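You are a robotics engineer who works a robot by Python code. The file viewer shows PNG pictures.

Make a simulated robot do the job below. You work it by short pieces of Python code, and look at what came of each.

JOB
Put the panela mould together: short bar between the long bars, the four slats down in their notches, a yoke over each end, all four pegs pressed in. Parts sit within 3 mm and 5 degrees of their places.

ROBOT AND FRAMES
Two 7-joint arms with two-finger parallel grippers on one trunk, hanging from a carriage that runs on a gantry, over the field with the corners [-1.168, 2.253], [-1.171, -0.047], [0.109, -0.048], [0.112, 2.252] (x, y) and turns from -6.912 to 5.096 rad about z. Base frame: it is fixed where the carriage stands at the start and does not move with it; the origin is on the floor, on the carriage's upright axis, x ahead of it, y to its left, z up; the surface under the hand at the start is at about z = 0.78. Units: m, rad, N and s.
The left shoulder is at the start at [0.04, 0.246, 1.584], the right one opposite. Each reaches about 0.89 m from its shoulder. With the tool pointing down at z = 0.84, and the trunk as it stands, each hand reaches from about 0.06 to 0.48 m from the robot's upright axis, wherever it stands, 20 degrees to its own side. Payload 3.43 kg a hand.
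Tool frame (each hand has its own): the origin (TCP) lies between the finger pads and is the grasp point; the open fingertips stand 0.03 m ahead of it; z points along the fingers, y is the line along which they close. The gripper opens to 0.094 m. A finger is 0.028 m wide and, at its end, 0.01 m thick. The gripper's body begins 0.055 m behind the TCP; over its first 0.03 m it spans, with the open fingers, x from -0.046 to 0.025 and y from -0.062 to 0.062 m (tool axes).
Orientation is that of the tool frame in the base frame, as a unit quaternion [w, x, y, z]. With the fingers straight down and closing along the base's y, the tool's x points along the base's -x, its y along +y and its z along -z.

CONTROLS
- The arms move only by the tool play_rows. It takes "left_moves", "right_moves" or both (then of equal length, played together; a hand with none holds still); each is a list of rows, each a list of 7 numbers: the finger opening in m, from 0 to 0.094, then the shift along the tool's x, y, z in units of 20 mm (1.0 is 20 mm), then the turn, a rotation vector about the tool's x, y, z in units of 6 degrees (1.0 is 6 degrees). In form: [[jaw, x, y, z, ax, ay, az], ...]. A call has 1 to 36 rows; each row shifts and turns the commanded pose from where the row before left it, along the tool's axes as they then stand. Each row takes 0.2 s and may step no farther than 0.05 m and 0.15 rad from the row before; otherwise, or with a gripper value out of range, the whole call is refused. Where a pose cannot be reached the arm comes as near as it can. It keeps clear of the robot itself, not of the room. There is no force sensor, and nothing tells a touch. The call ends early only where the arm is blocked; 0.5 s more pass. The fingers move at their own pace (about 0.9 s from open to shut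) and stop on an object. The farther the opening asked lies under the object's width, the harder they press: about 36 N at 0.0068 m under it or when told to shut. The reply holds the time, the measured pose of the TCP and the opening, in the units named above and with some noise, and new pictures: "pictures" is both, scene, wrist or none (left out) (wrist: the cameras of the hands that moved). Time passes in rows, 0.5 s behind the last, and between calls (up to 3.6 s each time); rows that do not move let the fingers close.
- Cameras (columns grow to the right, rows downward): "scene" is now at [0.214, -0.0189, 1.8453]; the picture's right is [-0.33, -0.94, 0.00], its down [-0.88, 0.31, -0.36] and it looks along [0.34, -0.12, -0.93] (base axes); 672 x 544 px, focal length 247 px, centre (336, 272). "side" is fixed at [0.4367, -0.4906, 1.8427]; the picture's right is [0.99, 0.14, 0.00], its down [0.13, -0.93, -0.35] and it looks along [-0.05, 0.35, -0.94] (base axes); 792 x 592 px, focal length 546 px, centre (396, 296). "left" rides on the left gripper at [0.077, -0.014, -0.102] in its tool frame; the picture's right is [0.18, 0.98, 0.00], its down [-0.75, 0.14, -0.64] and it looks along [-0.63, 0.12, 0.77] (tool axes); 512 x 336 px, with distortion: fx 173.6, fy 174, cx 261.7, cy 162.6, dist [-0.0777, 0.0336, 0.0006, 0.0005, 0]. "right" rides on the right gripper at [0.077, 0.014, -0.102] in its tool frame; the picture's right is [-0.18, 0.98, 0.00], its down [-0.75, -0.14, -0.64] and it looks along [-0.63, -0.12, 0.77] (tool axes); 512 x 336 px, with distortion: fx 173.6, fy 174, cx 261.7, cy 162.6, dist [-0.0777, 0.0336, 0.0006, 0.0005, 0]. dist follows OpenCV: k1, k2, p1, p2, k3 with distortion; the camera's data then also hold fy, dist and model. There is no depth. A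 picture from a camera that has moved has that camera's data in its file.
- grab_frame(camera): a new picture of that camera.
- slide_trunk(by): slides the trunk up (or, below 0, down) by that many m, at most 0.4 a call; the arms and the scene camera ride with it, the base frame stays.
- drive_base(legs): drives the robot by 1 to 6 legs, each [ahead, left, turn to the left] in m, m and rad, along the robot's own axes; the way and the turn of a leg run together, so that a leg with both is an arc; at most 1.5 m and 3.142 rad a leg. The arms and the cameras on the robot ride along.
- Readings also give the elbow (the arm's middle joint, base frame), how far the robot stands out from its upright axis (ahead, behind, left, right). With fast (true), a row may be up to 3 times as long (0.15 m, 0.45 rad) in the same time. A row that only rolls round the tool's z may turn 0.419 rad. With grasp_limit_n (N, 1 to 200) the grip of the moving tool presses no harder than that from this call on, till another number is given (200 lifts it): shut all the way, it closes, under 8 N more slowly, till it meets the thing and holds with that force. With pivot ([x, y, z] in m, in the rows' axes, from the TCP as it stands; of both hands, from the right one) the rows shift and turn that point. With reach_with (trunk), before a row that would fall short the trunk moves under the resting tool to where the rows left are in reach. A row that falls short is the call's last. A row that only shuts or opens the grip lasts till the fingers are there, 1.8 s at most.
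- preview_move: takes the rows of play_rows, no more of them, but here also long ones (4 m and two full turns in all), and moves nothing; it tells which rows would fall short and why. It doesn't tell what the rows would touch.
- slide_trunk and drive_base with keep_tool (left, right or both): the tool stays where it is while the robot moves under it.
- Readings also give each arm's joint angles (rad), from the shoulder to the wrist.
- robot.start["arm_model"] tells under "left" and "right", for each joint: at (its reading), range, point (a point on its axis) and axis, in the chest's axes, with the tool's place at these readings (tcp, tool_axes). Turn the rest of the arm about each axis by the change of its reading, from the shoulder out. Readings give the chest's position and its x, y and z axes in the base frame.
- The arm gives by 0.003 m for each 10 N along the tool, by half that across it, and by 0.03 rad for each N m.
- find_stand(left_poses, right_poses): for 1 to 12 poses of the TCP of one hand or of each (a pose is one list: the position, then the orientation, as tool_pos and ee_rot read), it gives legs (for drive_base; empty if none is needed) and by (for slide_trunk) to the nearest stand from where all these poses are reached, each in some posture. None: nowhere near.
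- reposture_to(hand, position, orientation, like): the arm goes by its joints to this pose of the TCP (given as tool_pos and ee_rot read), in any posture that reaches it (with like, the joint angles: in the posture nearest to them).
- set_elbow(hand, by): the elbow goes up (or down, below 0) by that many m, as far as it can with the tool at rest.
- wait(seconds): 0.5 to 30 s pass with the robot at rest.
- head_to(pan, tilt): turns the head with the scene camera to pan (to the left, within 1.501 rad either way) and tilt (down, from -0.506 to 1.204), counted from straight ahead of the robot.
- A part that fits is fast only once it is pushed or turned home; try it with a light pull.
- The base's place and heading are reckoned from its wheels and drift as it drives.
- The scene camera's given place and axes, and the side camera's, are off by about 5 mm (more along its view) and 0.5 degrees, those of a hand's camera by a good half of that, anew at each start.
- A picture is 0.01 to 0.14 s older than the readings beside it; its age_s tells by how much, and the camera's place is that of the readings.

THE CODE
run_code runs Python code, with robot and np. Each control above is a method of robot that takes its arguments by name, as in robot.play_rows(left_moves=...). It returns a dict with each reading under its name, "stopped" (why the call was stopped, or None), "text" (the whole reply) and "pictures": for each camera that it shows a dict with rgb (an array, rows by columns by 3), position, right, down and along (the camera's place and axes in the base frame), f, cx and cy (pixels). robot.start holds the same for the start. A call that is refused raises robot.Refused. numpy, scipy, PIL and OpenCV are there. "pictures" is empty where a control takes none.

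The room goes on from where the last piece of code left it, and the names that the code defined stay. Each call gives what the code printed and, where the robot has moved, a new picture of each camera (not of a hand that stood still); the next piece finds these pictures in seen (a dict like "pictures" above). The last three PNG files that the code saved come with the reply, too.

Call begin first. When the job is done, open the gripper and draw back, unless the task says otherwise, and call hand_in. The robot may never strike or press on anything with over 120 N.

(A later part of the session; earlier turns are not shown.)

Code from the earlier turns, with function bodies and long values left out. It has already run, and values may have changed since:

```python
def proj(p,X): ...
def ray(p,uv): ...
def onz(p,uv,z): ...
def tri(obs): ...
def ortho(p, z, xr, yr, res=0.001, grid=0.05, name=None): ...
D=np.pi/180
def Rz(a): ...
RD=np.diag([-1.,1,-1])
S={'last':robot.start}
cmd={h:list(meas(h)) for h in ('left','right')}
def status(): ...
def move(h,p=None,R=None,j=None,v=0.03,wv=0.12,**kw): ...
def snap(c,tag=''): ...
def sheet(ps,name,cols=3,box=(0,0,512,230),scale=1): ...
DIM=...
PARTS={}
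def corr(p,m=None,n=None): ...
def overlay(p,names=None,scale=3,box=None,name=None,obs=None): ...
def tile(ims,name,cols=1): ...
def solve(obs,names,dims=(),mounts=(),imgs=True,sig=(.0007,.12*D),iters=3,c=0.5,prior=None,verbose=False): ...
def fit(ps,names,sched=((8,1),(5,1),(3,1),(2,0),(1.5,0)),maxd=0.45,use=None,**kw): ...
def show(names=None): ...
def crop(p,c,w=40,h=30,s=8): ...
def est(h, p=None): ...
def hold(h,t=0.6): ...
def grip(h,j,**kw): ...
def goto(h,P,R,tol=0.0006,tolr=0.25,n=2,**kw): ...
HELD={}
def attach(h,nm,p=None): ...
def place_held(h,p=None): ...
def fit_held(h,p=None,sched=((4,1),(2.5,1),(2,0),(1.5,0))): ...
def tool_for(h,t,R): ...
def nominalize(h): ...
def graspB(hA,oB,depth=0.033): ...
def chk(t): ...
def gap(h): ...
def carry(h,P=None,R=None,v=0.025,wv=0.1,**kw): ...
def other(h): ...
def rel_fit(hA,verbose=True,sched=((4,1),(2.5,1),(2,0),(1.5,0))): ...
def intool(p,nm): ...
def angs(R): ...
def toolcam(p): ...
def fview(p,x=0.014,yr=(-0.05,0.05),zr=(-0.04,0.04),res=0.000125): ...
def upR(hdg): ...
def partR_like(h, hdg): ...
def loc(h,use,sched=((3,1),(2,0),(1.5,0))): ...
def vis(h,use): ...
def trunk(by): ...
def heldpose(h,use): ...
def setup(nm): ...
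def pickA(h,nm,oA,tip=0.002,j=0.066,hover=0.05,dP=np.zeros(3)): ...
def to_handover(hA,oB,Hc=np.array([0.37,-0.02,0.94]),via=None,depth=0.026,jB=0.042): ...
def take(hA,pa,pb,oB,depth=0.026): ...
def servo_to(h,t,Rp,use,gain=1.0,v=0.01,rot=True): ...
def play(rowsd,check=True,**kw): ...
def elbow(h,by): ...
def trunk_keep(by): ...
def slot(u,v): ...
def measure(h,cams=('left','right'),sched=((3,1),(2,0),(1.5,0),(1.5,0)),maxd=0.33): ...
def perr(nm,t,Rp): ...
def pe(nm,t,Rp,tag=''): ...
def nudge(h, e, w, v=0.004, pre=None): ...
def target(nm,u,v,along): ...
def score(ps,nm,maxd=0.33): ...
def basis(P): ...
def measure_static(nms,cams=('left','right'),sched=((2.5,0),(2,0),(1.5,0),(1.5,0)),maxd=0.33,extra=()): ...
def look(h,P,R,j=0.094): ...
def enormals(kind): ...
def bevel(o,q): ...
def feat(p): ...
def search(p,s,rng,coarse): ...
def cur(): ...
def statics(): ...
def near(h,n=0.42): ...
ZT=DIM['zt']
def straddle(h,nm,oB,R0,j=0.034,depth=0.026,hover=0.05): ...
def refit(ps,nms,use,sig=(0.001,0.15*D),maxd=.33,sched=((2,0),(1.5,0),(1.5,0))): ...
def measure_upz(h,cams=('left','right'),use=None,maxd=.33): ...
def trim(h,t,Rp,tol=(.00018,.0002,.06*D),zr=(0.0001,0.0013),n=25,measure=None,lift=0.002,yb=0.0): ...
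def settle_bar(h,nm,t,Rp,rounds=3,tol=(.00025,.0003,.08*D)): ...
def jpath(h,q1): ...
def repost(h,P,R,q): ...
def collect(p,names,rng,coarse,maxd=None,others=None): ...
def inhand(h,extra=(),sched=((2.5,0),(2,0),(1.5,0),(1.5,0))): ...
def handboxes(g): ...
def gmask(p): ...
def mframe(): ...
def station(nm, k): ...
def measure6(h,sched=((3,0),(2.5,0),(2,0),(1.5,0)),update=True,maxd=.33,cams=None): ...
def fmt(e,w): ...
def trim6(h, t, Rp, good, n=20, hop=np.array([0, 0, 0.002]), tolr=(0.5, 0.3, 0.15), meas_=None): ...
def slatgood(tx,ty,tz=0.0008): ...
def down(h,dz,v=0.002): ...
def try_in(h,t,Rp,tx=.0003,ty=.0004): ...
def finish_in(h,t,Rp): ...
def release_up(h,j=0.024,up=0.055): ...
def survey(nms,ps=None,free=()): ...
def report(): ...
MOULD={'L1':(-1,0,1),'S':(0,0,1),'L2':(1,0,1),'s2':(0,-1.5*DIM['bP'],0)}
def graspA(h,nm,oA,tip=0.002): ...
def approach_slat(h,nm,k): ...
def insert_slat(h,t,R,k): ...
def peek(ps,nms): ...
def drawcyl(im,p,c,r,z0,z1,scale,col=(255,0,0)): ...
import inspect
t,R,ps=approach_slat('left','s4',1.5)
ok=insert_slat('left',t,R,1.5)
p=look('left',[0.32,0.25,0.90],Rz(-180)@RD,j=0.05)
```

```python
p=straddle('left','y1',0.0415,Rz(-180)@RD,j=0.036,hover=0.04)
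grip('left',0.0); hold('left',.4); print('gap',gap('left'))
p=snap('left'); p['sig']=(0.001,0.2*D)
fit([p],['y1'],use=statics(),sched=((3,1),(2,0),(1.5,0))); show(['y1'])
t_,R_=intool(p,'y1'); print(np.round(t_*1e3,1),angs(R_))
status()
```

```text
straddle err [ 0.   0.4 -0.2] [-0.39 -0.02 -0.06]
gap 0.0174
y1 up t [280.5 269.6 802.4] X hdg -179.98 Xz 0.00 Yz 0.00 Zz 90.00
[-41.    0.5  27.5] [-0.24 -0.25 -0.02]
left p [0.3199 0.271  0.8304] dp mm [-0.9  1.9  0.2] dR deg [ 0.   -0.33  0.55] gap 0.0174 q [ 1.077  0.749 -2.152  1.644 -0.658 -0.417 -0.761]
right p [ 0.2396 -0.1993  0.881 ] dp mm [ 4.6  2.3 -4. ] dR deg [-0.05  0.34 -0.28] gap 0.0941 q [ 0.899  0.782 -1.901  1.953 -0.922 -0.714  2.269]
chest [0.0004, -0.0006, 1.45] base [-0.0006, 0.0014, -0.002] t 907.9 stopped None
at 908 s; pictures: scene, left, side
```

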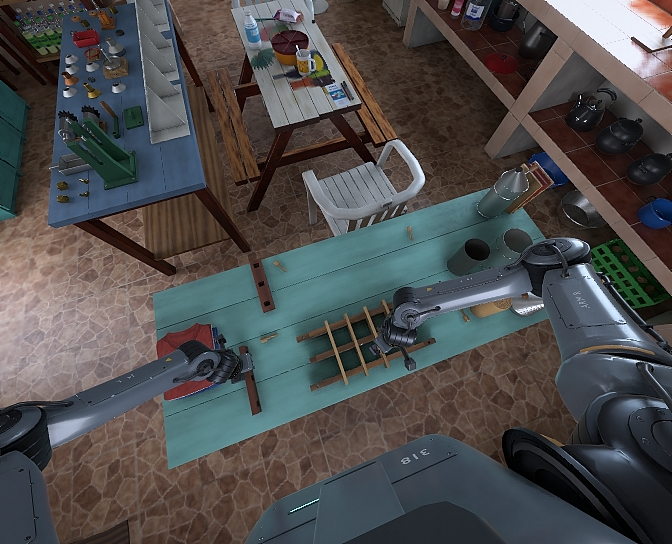

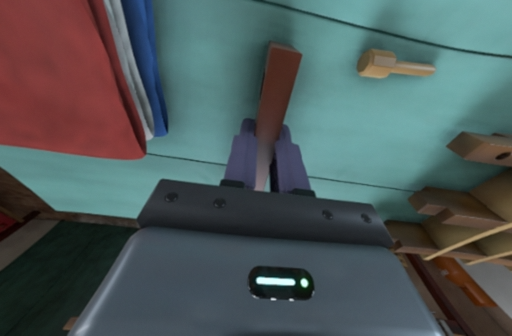

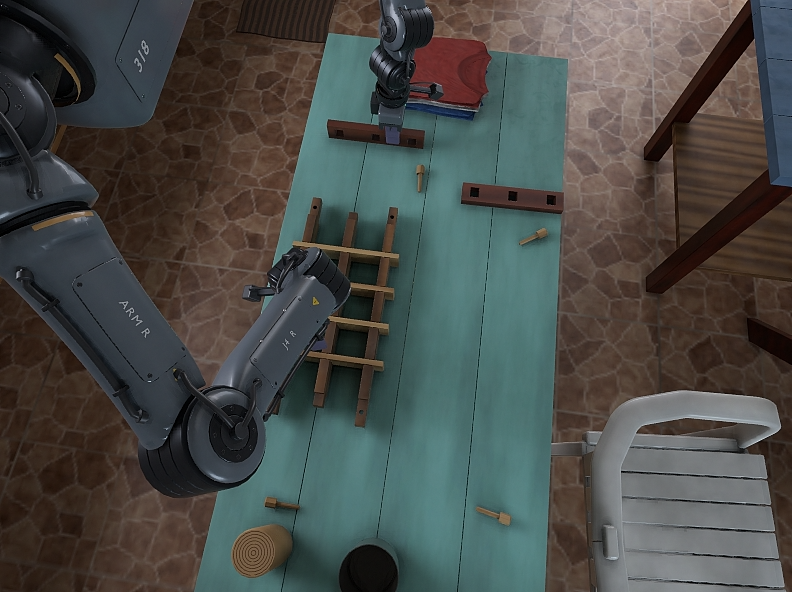

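```python
DIM['yT']=0.0173
HELD['left']=dict(nm='y1',t=t_,R=R_); PARTS['y1']['mode']='free'
carry('left',cmd['left'][0]+[0,0,0.010],v=0.004); hold('left',.4); place_held('left'); fit_held('left')
carry('left',cmd['left'][0]+[-0.015,0,0.02],v=0.01)
def ystation(nm,sg):
    # best place of a yoke against the shoulders at end sg (+1 left, -1 right)
    c,A=mframe(); ex=[];ey=[]
    for b,u,tl in (('L1',-1,DIM['tl']),('S',0,DIM['ts']),('L2',1,DIM['tl'])):
        P=PARTS[b]; X=P['R'][:,0]*np.sign(P['R'][1,0])
        n=A.T@(P['t']+X*sg*(DIM['bL']/2+tl*.6)-c); ex.append(n[0]-u*DIM['sP'])
        n=A.T@(P['t']+X*sg*(DIM['bL']/2)-c); ey.append(n[1])
    v=(max(ey) if sg>0 else min(ey))+sg*DIM['yT']/2
    t,R=target(nm,(max(ex)+min(ex))/2,v,0); t[2]=ZT+DIM['yH']/2
    return t,R,np.array(ex),np.array(ey)
place_held('left'); t,R,ex,ey=ystation('y1',1); print(t,ex*1e3,ey*1e3)
c0,A=mframe()
carry('left',[0.306,0.11,cmd['left'][0][2]]); hold('left',.4)
move('right',[0.235,-0.10,0.90]); move('right',[0.235,-0.055,0.885],Rz(18)@RD)
p=heldpose('left',statics())
servo_to('left',t+A@[0,DIM['tl']+0.008,0.006],R,statics())
for i in range(2): ps=measure6('left',sched=((5,0),(4,0),(3,0),(2,0),(1.5,0)))
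pe('y1',t,R); print(S['res'],S['ih'])
tile([overlay(q,scale=2) for q in ps],'o.png')
```

```text
held y1 (120, np.float64(0.2607565933680408)) t [-40.8  -0.3  25.1] change [ 0.2 -0.8 -2.4] rot change [ 0.06 -0.14  0.12]
[0.2643 0.0449 0.8024] [ 0.1239 -0.2387  0.1162] [182.0262 182.0001 181.8011]
 y1 err mm [-0.42 54.58  3.93] deg [-0.49  0.19  0.11]
(3192, np.float64(0.2430679406879898)) (array([-41.2 ,  -0.26,  26.92]), array([-0.33, -0.23,  0.2 ]))
at 917 s; pictures: scene, right, left, side, o.png
```

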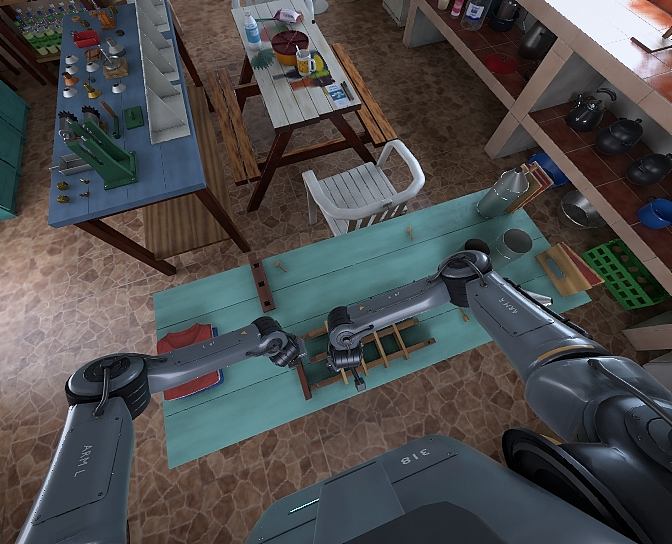

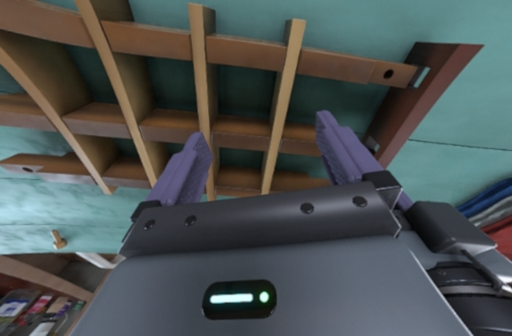

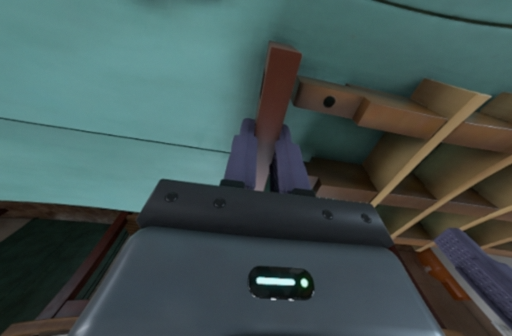

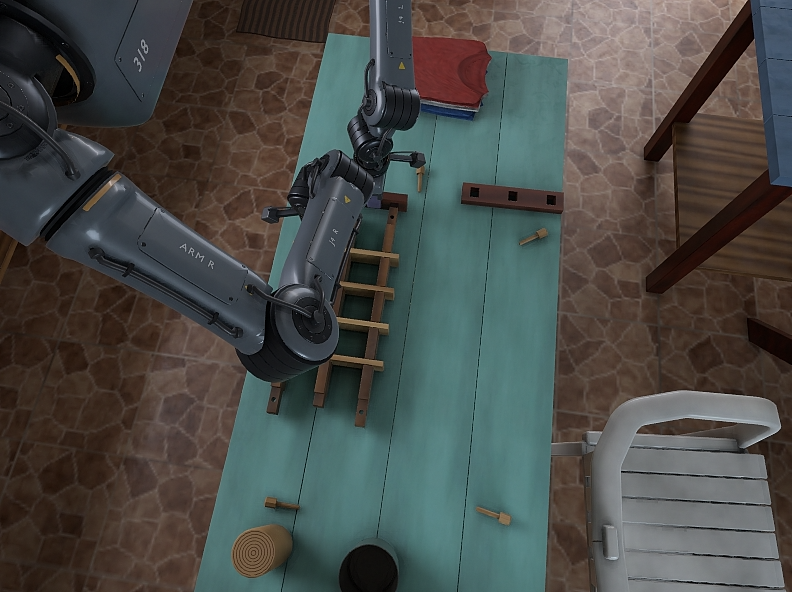

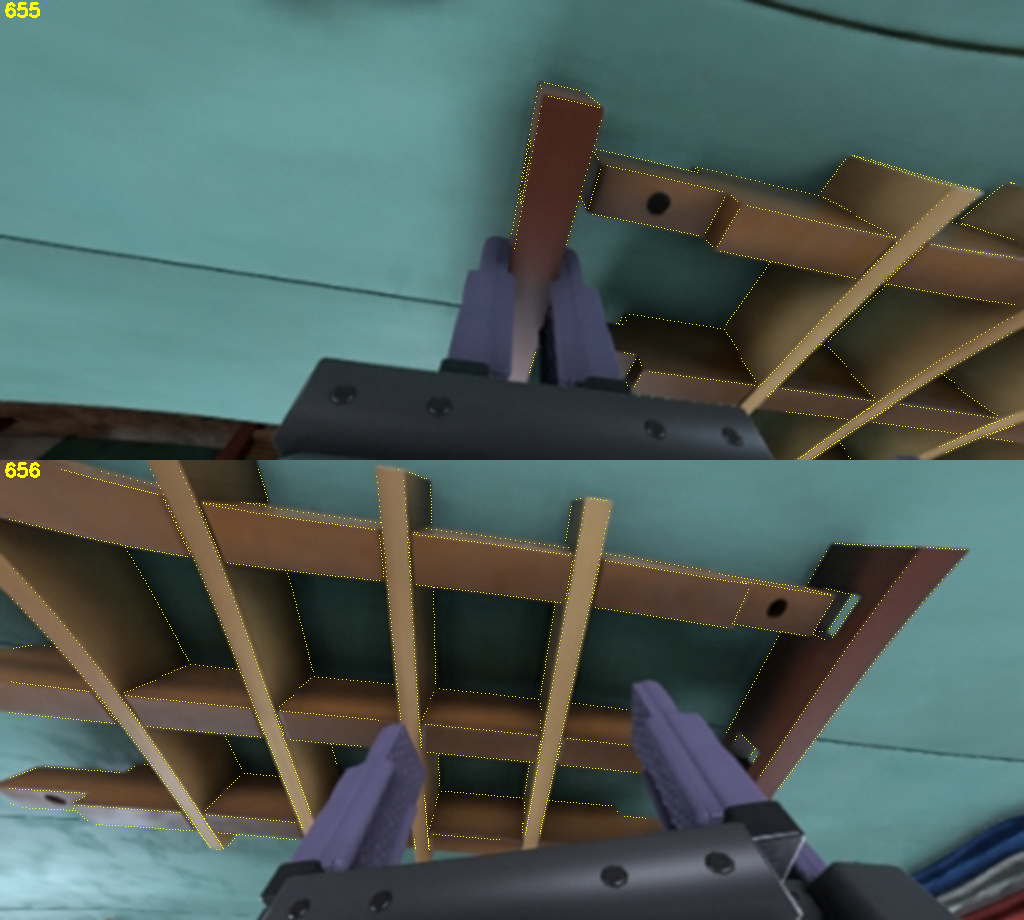

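```python
g=slatgood(.0005,.0006); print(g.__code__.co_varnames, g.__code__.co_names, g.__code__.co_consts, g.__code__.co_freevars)
import cv2
from scipy.optimize import least_squares
from scipy.ndimage import map_coordinates
def holefit(p,c,z,r0=0.0042,show_=False):
    # dark round hole near c on the plane z: centre and radius
    q=corr(p); g=p['rgb'].astype(float).sum(2); c=np.array(c[:2],float)
    for it in range(3):
        pts=[]
        for a in np.arange(0,360,10)*D:
            rr=np.linspace(0.0,0.0075,61); X=np.c_[c[0]+rr*np.cos(a),c[1]+rr*np.sin(a),np.full(61,z)]
            uv=proj(q,X); v=map_coordinates(g,[uv[:,1],uv[:,0]],order=1)
            lo=v[:12].mean(); hi=np.median(v[-14:]); m=(lo+hi)/2
            k=np.where((v[:-1]<m)&(v[1:]>=m))[0]
            if len(k) and hi-lo>40: k=k[0]; r=rr[k]+(m-v[k])/(v[k+1]-v[k])*(rr[1]-rr[0]); pts.append(c+r*np.array([np.cos(a),np.sin(a)]))
        pts=np.array(pts)
        if len(pts)<12: return None
        s=least_squares(lambda x:np.hypot(*(pts-x[:2]).T)-x[2],[*c,r0],loss='soft_l1',f_scale=0.0002); c=s.x[:2]
    return c,s.x[2],np.std(s.fun),len(pts)
def holeguess(b,sg,off=0.024):
    P=PARTS[b]; X=P['R'][:,0]*np.sign(P['R'][1,0]); return P['t']+X*sg*(DIM['bL']/2+off)+[0,0,DIM['tH']/2],X
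for q,b in zip(ps,('L2','L1')):
    c,X=holeguess(b,1); o=holefit(q,c,c[2]); d=o[0]-c[:2]
    print(q['cam'],b,'along',24+d@X[:2]*1e3,'across',d[0]*1e3,'r',o[1]*1e3,o[2]*1e3,o[3])
```

```text
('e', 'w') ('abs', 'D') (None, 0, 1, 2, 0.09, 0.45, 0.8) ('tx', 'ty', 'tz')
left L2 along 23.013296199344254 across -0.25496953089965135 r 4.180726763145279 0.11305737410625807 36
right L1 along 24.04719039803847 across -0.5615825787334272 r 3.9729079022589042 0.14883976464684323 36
at 917 s; pictures: none, as the robot has not moved
```

```python
def ygood(tx=.0003,ty=.001,tz=.0006,yaw=.3,pit=.25,rol=.6):
    return lambda e,w: abs(e[0])<tx and abs(e[1])<ty and abs(e[2])<tz and abs(w[2])<yaw*D and abs(w[1])<pit*D and abs(w[0])<rol*D
t,R,ex,ey=ystation('y1',1)
ok=trim6('left',t+A@[0,DIM['tl']+0.003,0.002],R,ygood(tx=.0004),tolr=(.45,.22,.25)); print(ok)
down('left',0.0024); ps=measure6('left'); pe('y1',t,R); print(S['ih'])
```

```text
(-0.41 3.97 1.89|-0.52 0.19 0.09) (0.82 1.27 -1.02|0.07 0.01 0.16) (-1.45 0.85 -0.55|0.23 0.04 0.20) (-0.25 0.48 -0.29|0.05 0.03 0.16) ok
True
 y1 err mm [-0.15 51.05  0.02] deg [0.01 0.23 0.15]
(array([-41.12,  -0.23,  26.98]), array([-0.21, -0.28,  0.16]))
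at 922 s; pictures: scene, left, side
```

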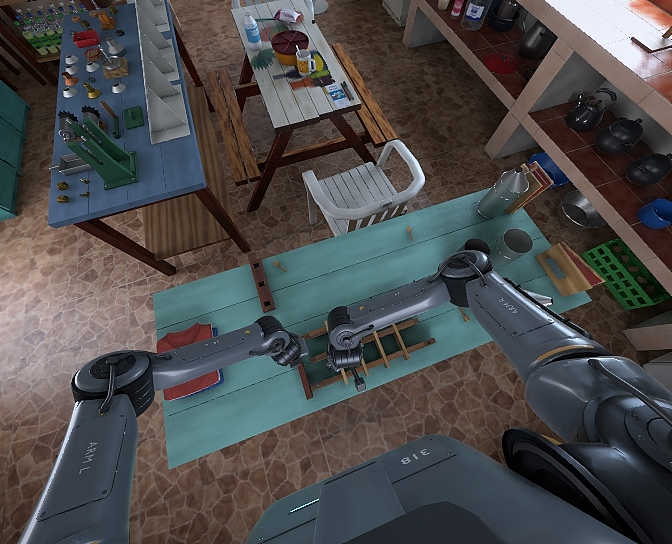

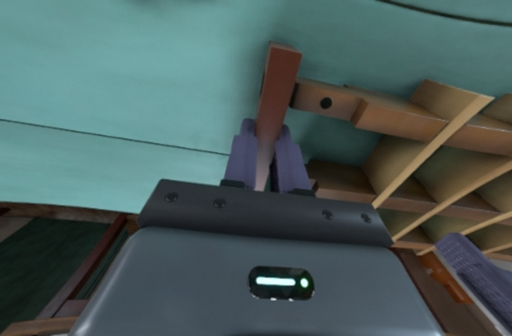

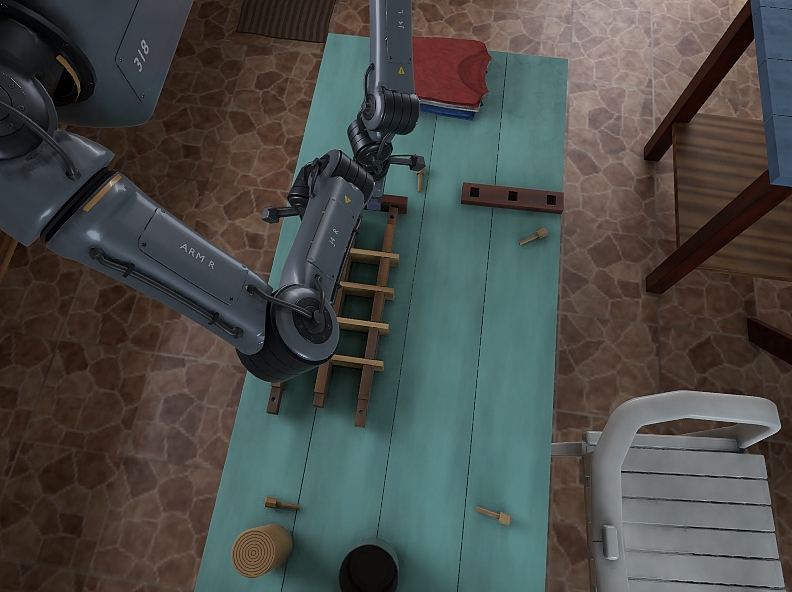

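```python
def ystep(h,t,R,sg,d,cx=0.6,dz=0.0,v=0.003):
    nm=HELD[h]['nm']; c0,A=mframe(); e,w=perr(nm,t,R)
    move(h,cmd[h][0]+A@[-cx*e[0],-sg*d,dz],v=v); hold(h,.4); ps=measure6(h); e,w=perr(nm,t,R)
    print(fmt(e,w),'obs n',np.round(ps[1]['n'][:3]*1e3,2),'own n',np.round(ps[0]['n'][:3]*1e3,2),'ih',S['ih'][0],S['ih'][1]); return e,w,ps
print(np.round(ps[1]['n'][:3]*1e3,2),np.round(ps[0]['n'][:3]*1e3,2))
e,w,ps=ystep('left',t,R,1,0.0026)
```

```text
[2.36 0.17 0.01] [ 1.97  0.73 -1.25]
(0.09 49.82 0.17|0.22 0.24 0.06) obs n [2.36 0.17 0.05] own n [ 1.11 -0.34 -1.19] ih [-41.13  -0.18  26.79] [-0.21 -0.31  0.16]
at 923 s; pictures: scene, side
```

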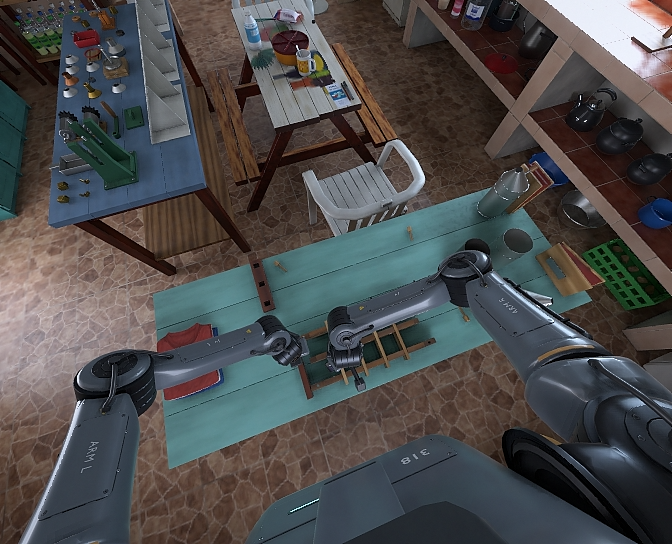

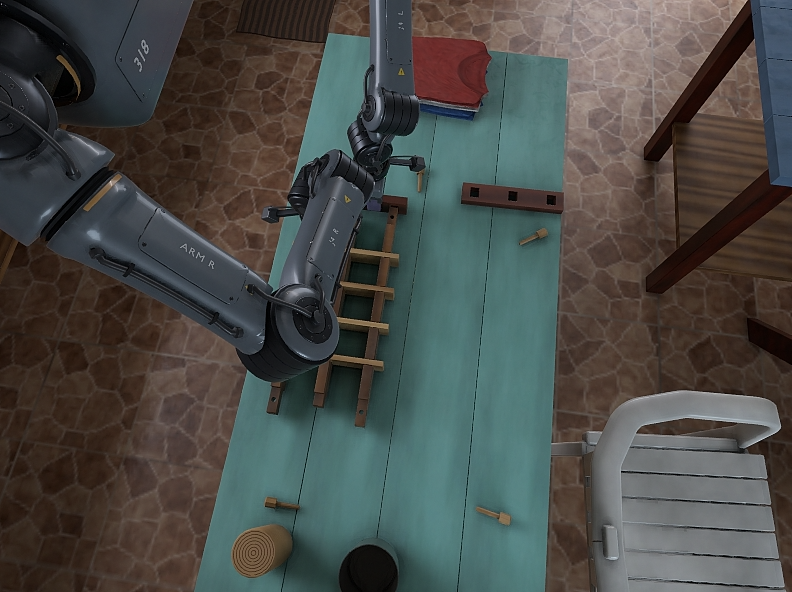

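```python
for d in (0.002,0.003):
    e,w,ps=ystep('left',t,R,1,d)
```

```text
(0.20 47.47 -0.27|0.10 0.22 0.03) obs n [ 2.3   0.18 -0.06] own n [ 1.   -0.26 -0.97] ih [-41.2   -0.06  27.55] [-0.3  -0.29  0.16]
(-0.11 44.13 -0.06|0.10 0.30 0.13) obs n [2.3  0.18 0.11] own n [ 0.31 -0.42 -0.6 ] ih [-41.23  -0.04  27.33] [-0.24 -0.37  0.12]
at 925 s; pictures: scene, left, side
```

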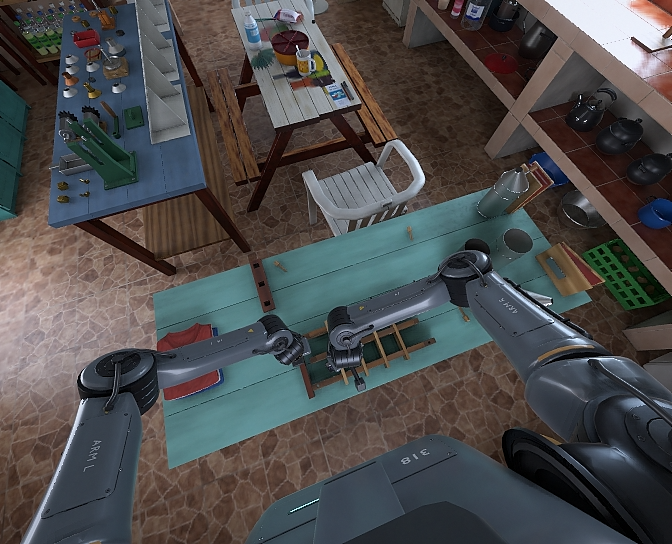

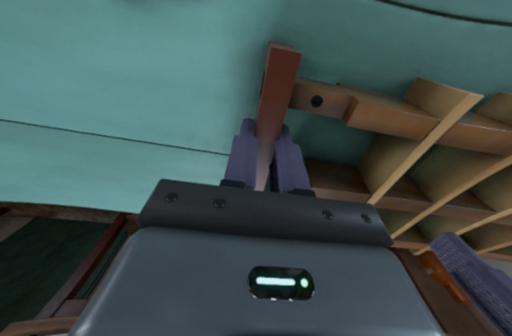

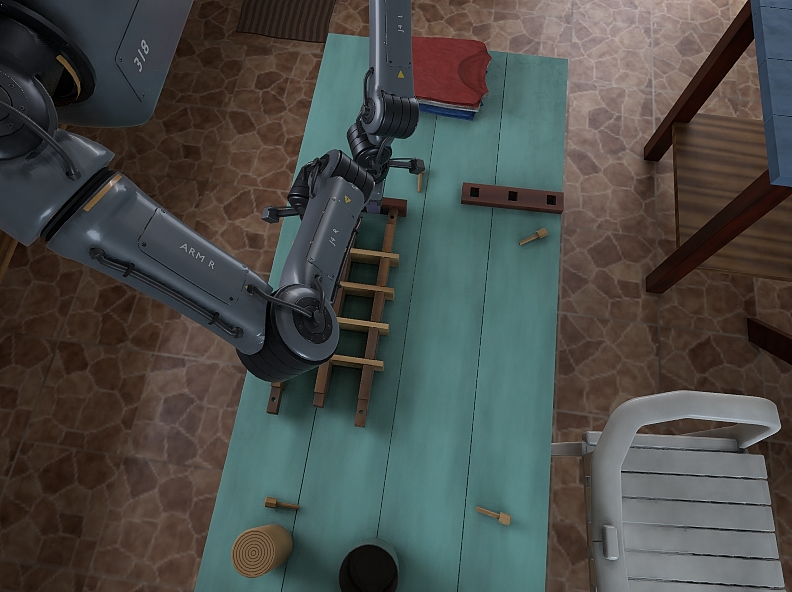

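```python
move('right',[0.235,-0.105,0.885]); hold('right',.4)
ps=measure6('left',sched=((4,0),(3,0),(2,0),(1.5,0))); e,w=pe('y1',t,R); n0=ps[1]['n'][:3].copy(); print(n0*1e3)
while e[1]>0.0262:
    y0=e[1]; d=min(0.005,e[1]-0.0248)
    e,w,ps=ystep('left',t,R,1,d)
    if np.abs(ps[1]['n'][:2]-n0[:2]).max()>0.0008 or y0-e[1]<d-0.002: print('check'); break
```

```text
y1 err mm [ 0.02 43.57 -0.03] deg [-0.23  0.11  0.14]
[1.0004 0.0657 0.3542]
(0.45 39.62 0.21|0.07 0.06 0.19) obs n [ 0.69 -0.04  0.31] own n [ 0.41 -0.33  0.18] ih [-41.03  -0.25  26.78] [-0.32 -0.15  0.15]
(-0.25 34.26 0.25|0.04 0.13 0.21) obs n [ 0.66 -0.05  0.33] own n [ 0.94 -0.14 -1.34] ih [-41.03  -0.21  26.83] [-0.31 -0.23  0.1 ]
(0.03 29.82 0.20|-0.16 0.08 0.11) obs n [ 0.66 -0.09  0.28] own n [-0.01  0.95 -0.5 ] ih [-41.03  -0.09  26.84] [-0.58 -0.15  0.17]
(0.19 23.59 -0.08|-0.19 0.06 0.09) obs n [0.75 0.11 0.26] own n [ 0.59  2.04 -0.36] ih [-40.97  -0.24  26.99] [-0.44 -0.09  0.19]
at 931 s; pictures: scene, right, left, side
```

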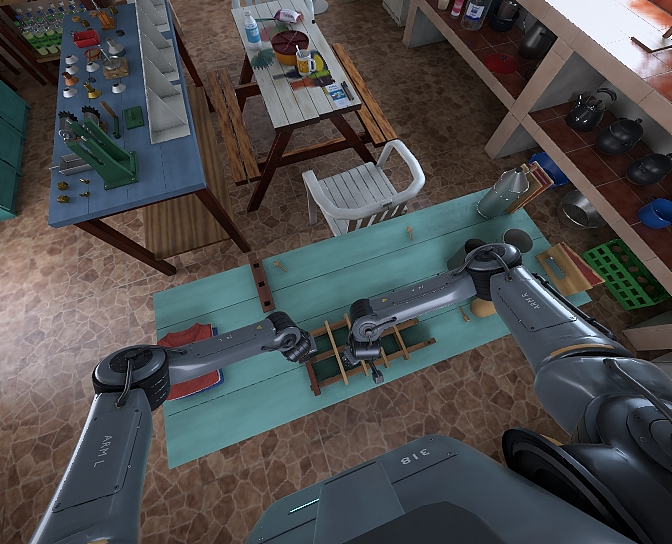

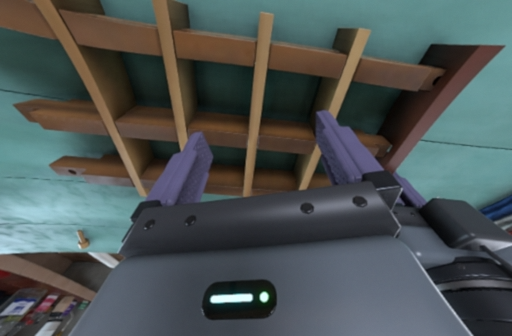

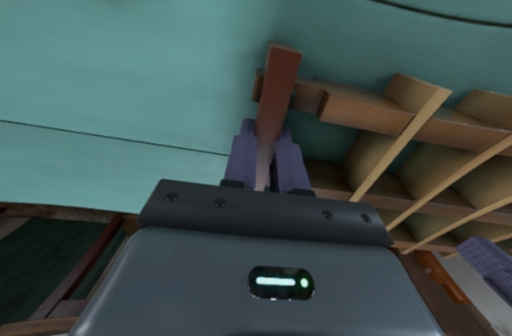

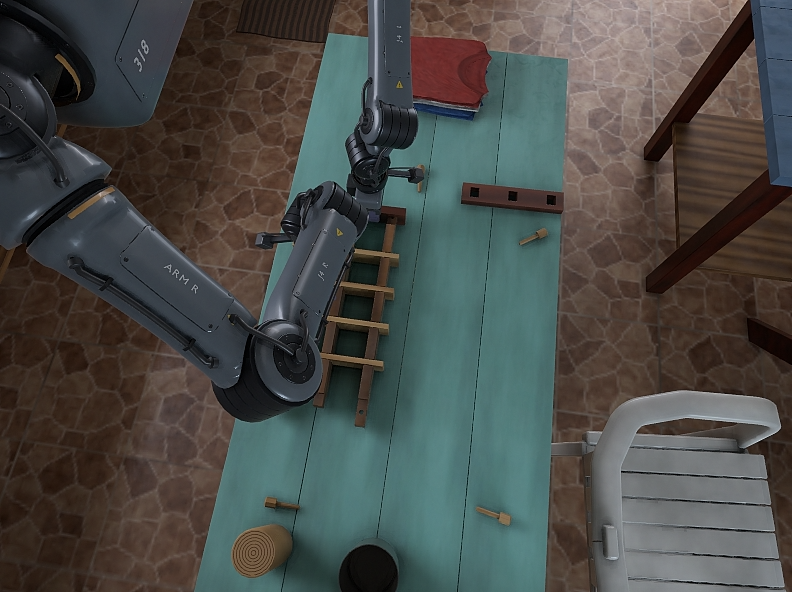

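```python
move('right',[0.235,-0.125,0.885]); hold('right',.4)
ps=measure6('left',sched=((4,0),(3,0),(2,0),(1.5,0))); e,w=pe('y1',t,R); n0=ps[1]['n'][:3].copy(); print(n0*1e3)
first=True
while e[1]>0.003:
    y0=e[1]; d=0.003 if first else min(0.005,e[1]-0.001); first=False
    e,w,ps=ystep('left',t,R,1,d)
    if np.abs(ps[1]['n'][:2]-n0[:2]).max()>0.0008 or y0-e[1]<d-0.002: print('check'); break
```

```text
y1 err mm [ 0.21 23.07 -0.1 ] deg [-0.38 -0.02  0.09]
[1.3291 0.254  0.5318]
(0.42 21.92 -0.15|-0.03 0.02 0.07) obs n [1.37 0.25 0.55] own n [-0.7  -0.27 -1.3 ] ih [-40.97  -0.18  27.13] [-0.4  -0.03  0.16]
(0.37 17.19 -0.34|0.12 0.02 0.12) obs n [1.37 0.37 0.55] own n [ 0.79  0.33 -1.36] ih [-40.99  -0.24  27.38] [-0.31 -0.06  0.2 ]
(-0.51 10.45 -0.03|0.12 0.07 0.19) obs n [1.36 0.1  0.6 ] own n [ 0.57  0.23 -1.96] ih [-41.06  -0.18  27.15] [-0.23 -0.13  0.15]
(-0.59 6.47 -0.11|0.27 0.11 0.18) obs n [1.42 0.12 0.66] own n [0.79 0.06 0.34] ih [-41.1   -0.14  27.27] [-0.17 -0.14  0.13]
(0.47 1.77 -0.03|0.24 0.18 0.21) obs n [ 1.31 -0.13  0.62] own n [ 0.2   0.7  -0.34] ih [-41.15  -0.05  27.28] [-0.21 -0.23  0.09]
at 938 s; pictures: scene, right, left, side
```

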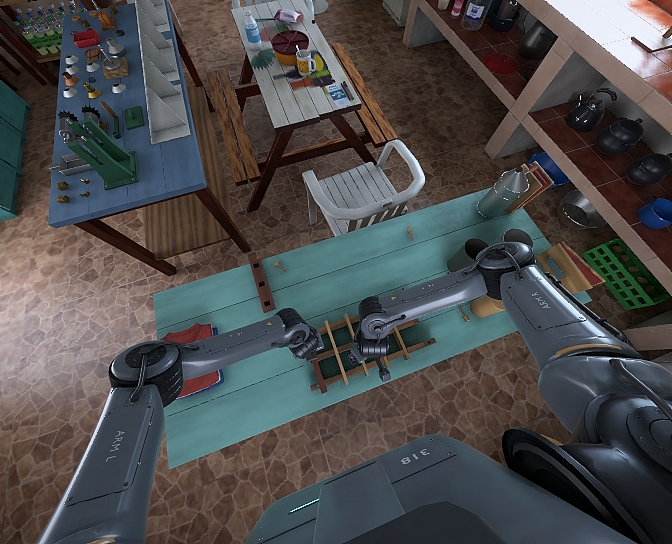

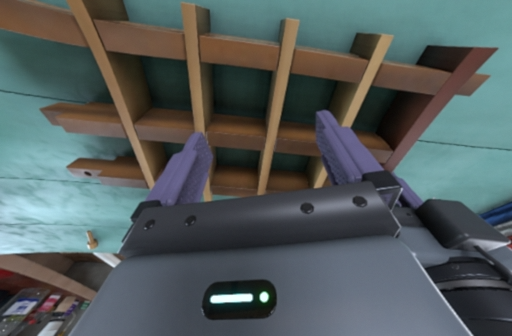

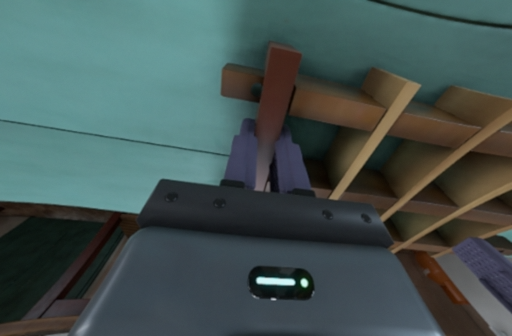

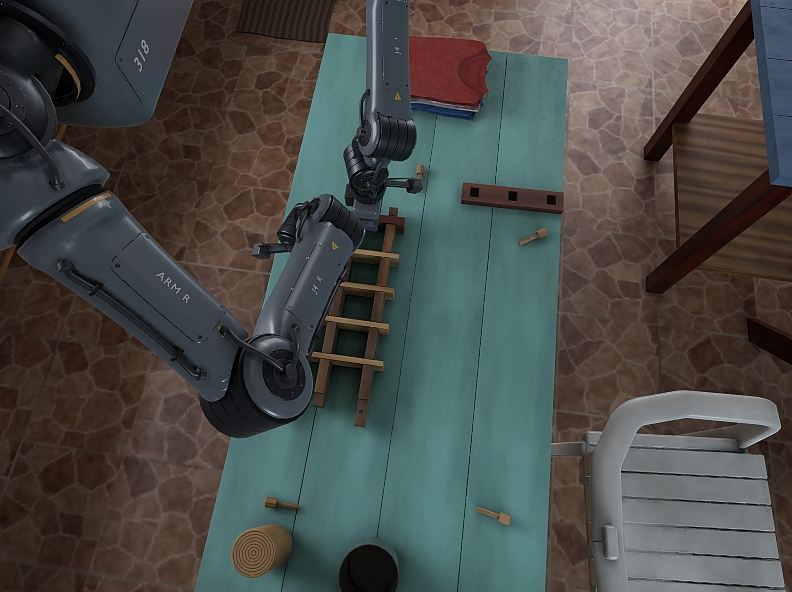

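```python
e,w,ps=ystep('left',t,R,1,0.0025)
if ps[1]['n'][1]-n0[1]<0.0003: e,w,ps=ystep('left',t,R,1,0.0012)
tile([overlay(q,scale=3) for q in ps],'o.png')
```

```text
(0.52 0.92 -0.09|0.17 0.13 0.02) obs n [1.17 0.12 0.38] own n [ 1.23  1.4  -0.78] ih [-41.16  -0.02  27.4 ] [-0.34 -0.22  0.06]
(0.47 0.48 0.06|0.33 0.08 -0.09) obs n [1.24 0.5  0.24] own n [ 0.24  0.41 -0.97] ih [-41.03  -0.    27.31] [-0.27 -0.18  0.05]
at 940 s; pictures: scene, side, o.png
```

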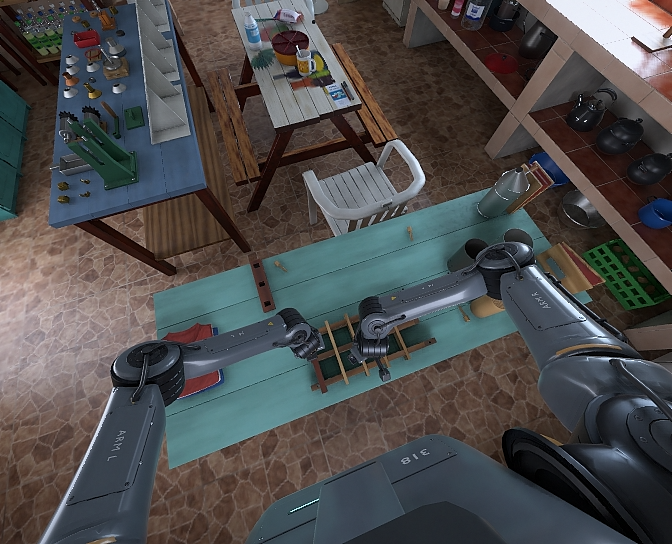

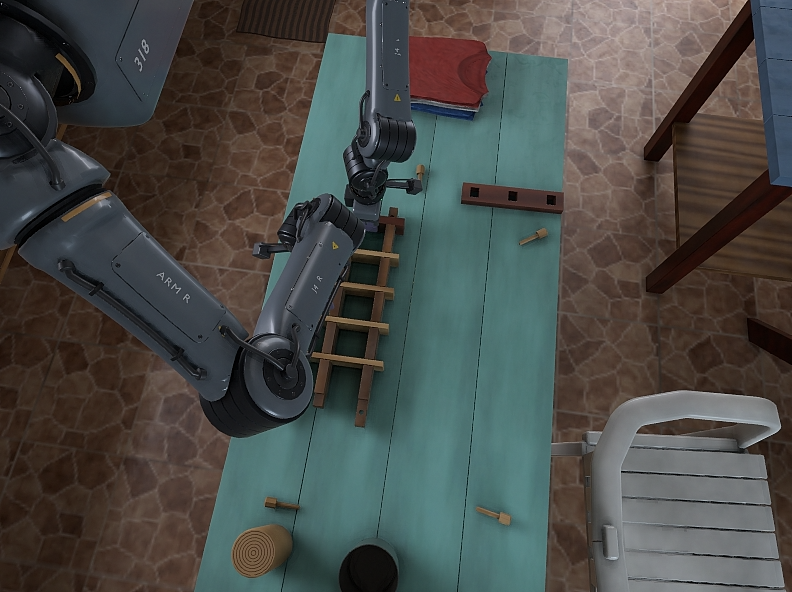

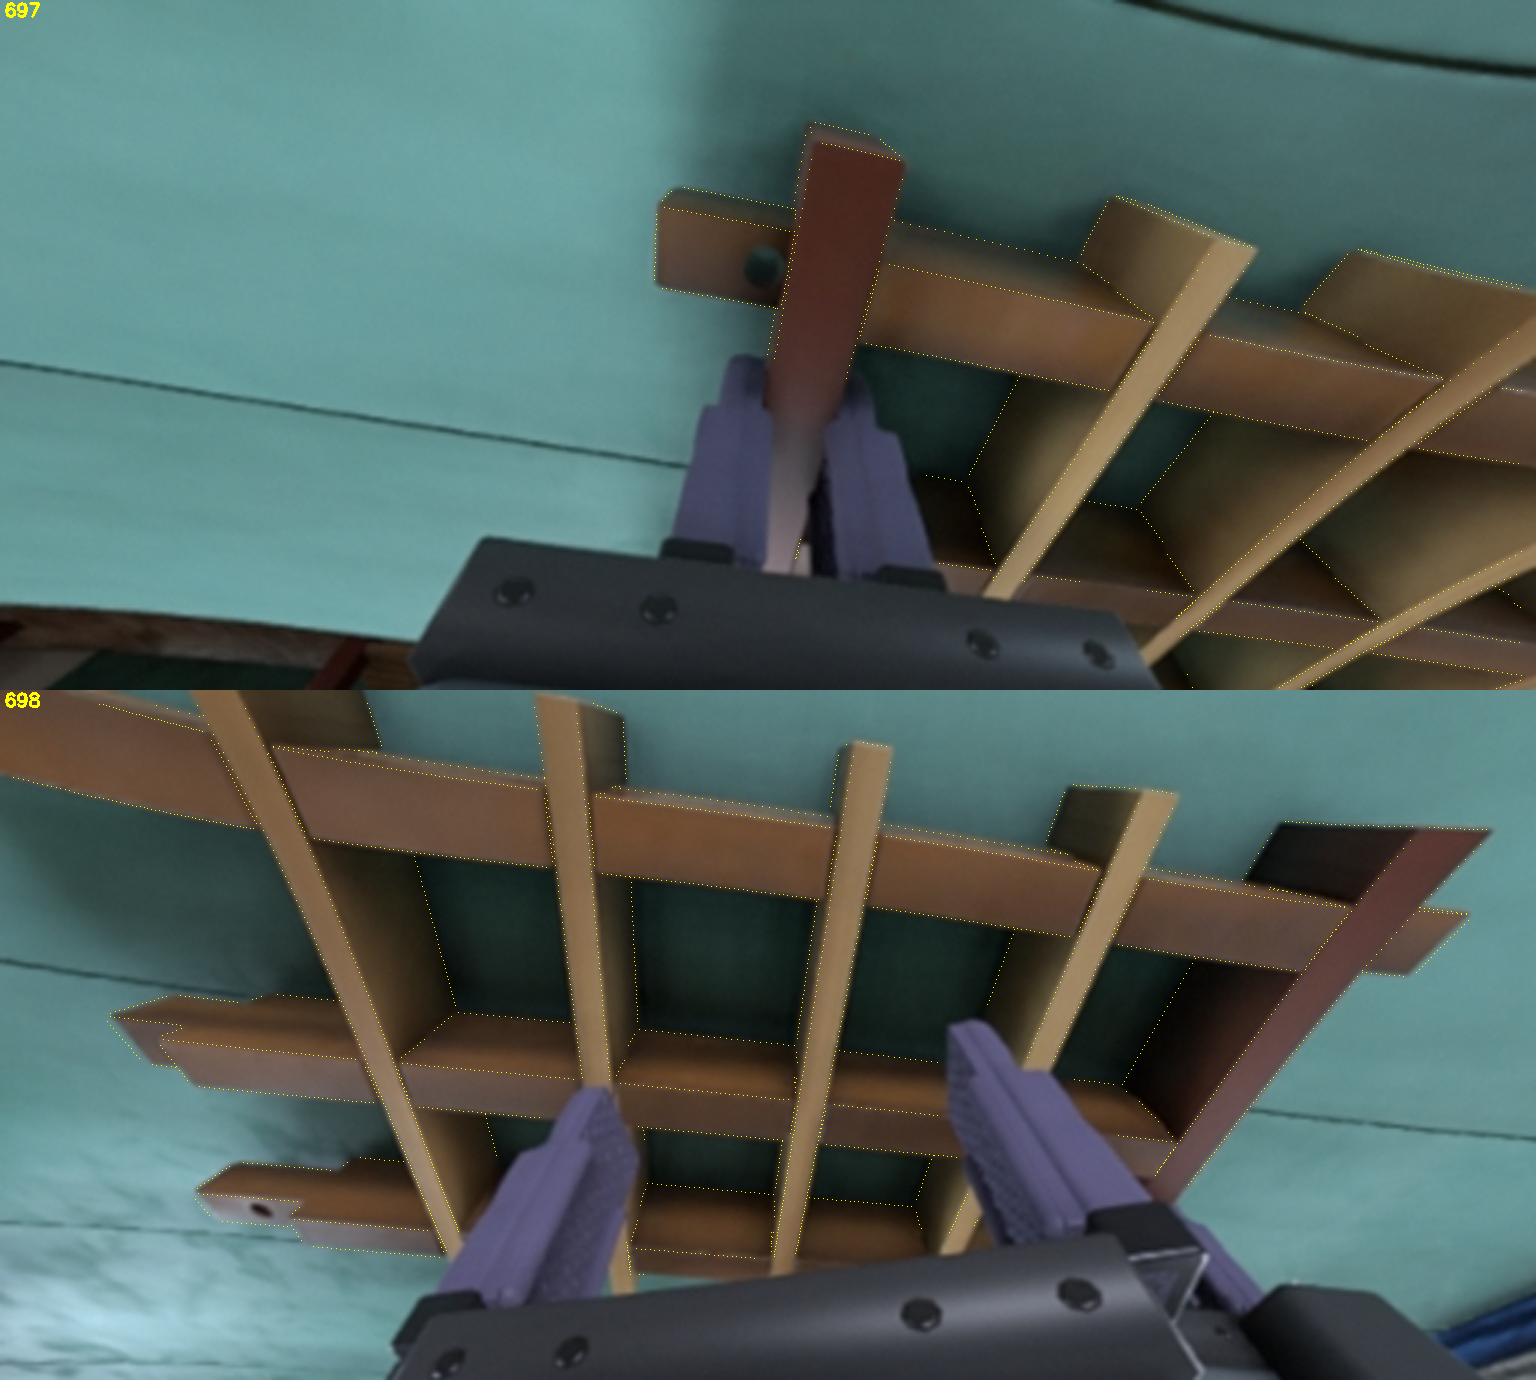

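```python
e,w,ps=ystep('left',t,R,1,0.001,cx=0.3)
MOULD['y1']=(0,DIM['bL']/2+DIM['yT']/2,0)
release_up('left',j=0.032,up=0.06)
ps=survey(['y1']); 
refit(ps,['L1','L2','S','s1','s2','s3','s4','y1'],statics()); report()
```

```text
(0.46 0.71 0.06|0.49 0.02 -0.14) obs n [-0.07  0.96 -0.86] own n [ 0.46  2.71 -0.71] ih [-40.92  -0.22  27.  ] [-0.15 -0.11  0.08]
mould [ 265.1 -148.2  802.5] 0.26 
  L1 (0.01 -0.70 0.00|0.00 0.00 0.02)
  L2 (-0.19 -0.02 0.00|0.00 0.00 0.02)
  S (0.18 0.72 0.00|0.00 0.00 -0.04)
  s1 (0.05 0.05 -0.06|0.00 0.00 0.07)
  s2 (0.22 -0.20 -0.06|0.00 0.00 -0.21)
  s3 (-0.24 0.30 -0.06|0.00 0.00 0.10)
  s4 (-0.19 0.46 -0.06|0.00 0.00 0.06)
  y1 (0.26 1.63 -0.10|0.00 0.00 0.02)
at 944 s; pictures: scene, left, side
```

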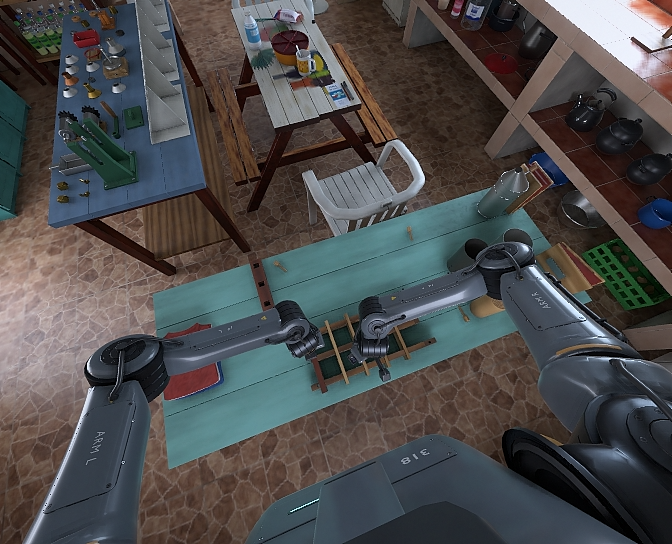

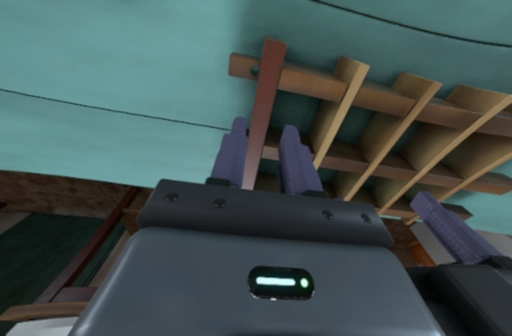

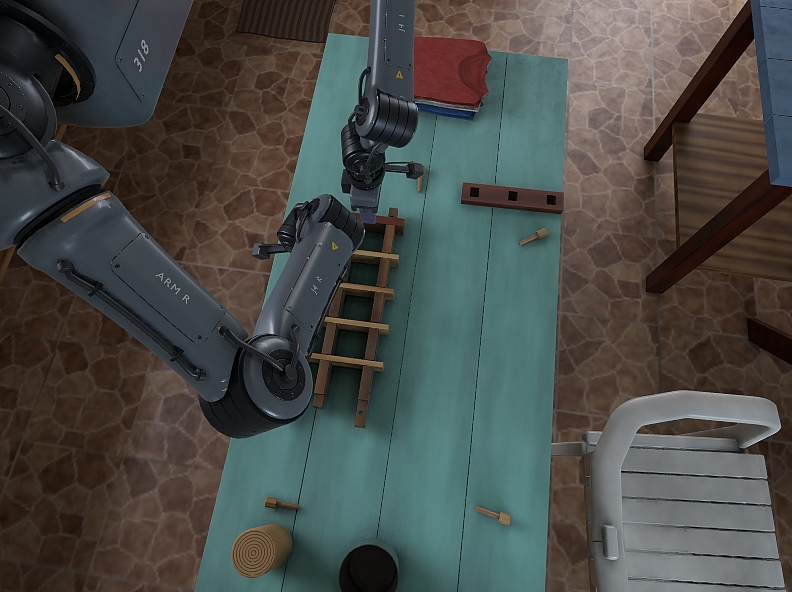

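```python
move('right',[0.28,-0.26,0.93],Rz(40)@RD)
qs=[]
for x in (0.315,0.235,0.17):
    qs.append(look('left',[x,0.020,0.868],Rz(-180)@RD))
refit(qs,['L1','L2','S','s1','s2','s3','s4','y1'],statics()); report()
ims=[]
for q,b in zip(qs,('L2','S','L1')):
    c=PARTS[b]['t']+[0,0.188,0.0224]; ims.append(crop(q,proj(corr(q),c[None])[0],w=50,h=30,s=8))
tile(ims,'o.png')
```

```text
mould [ 265.2 -147.8  802.5] 0.35 
  L1 (0.46 -0.28 0.00|0.00 0.00 0.02)
  L2 (-0.56 -0.61 0.00|0.00 0.00 -0.06)
  S (0.09 0.89 0.00|0.00 0.00 0.04)
  s1 (-0.03 0.26 -0.06|0.00 0.00 -0.05)
  s2 (-0.01 -0.53 -0.06|0.00 0.00 -0.30)
  s3 (-0.02 0.21 -0.06|0.00 0.00 -0.10)
  s4 (-1.00 0.11 -0.06|0.00 0.00 -0.08)
  y1 (0.25 1.03 -0.10|0.00 0.00 -0.08)
at 950 s; pictures: scene, right, left, side, o.png
```

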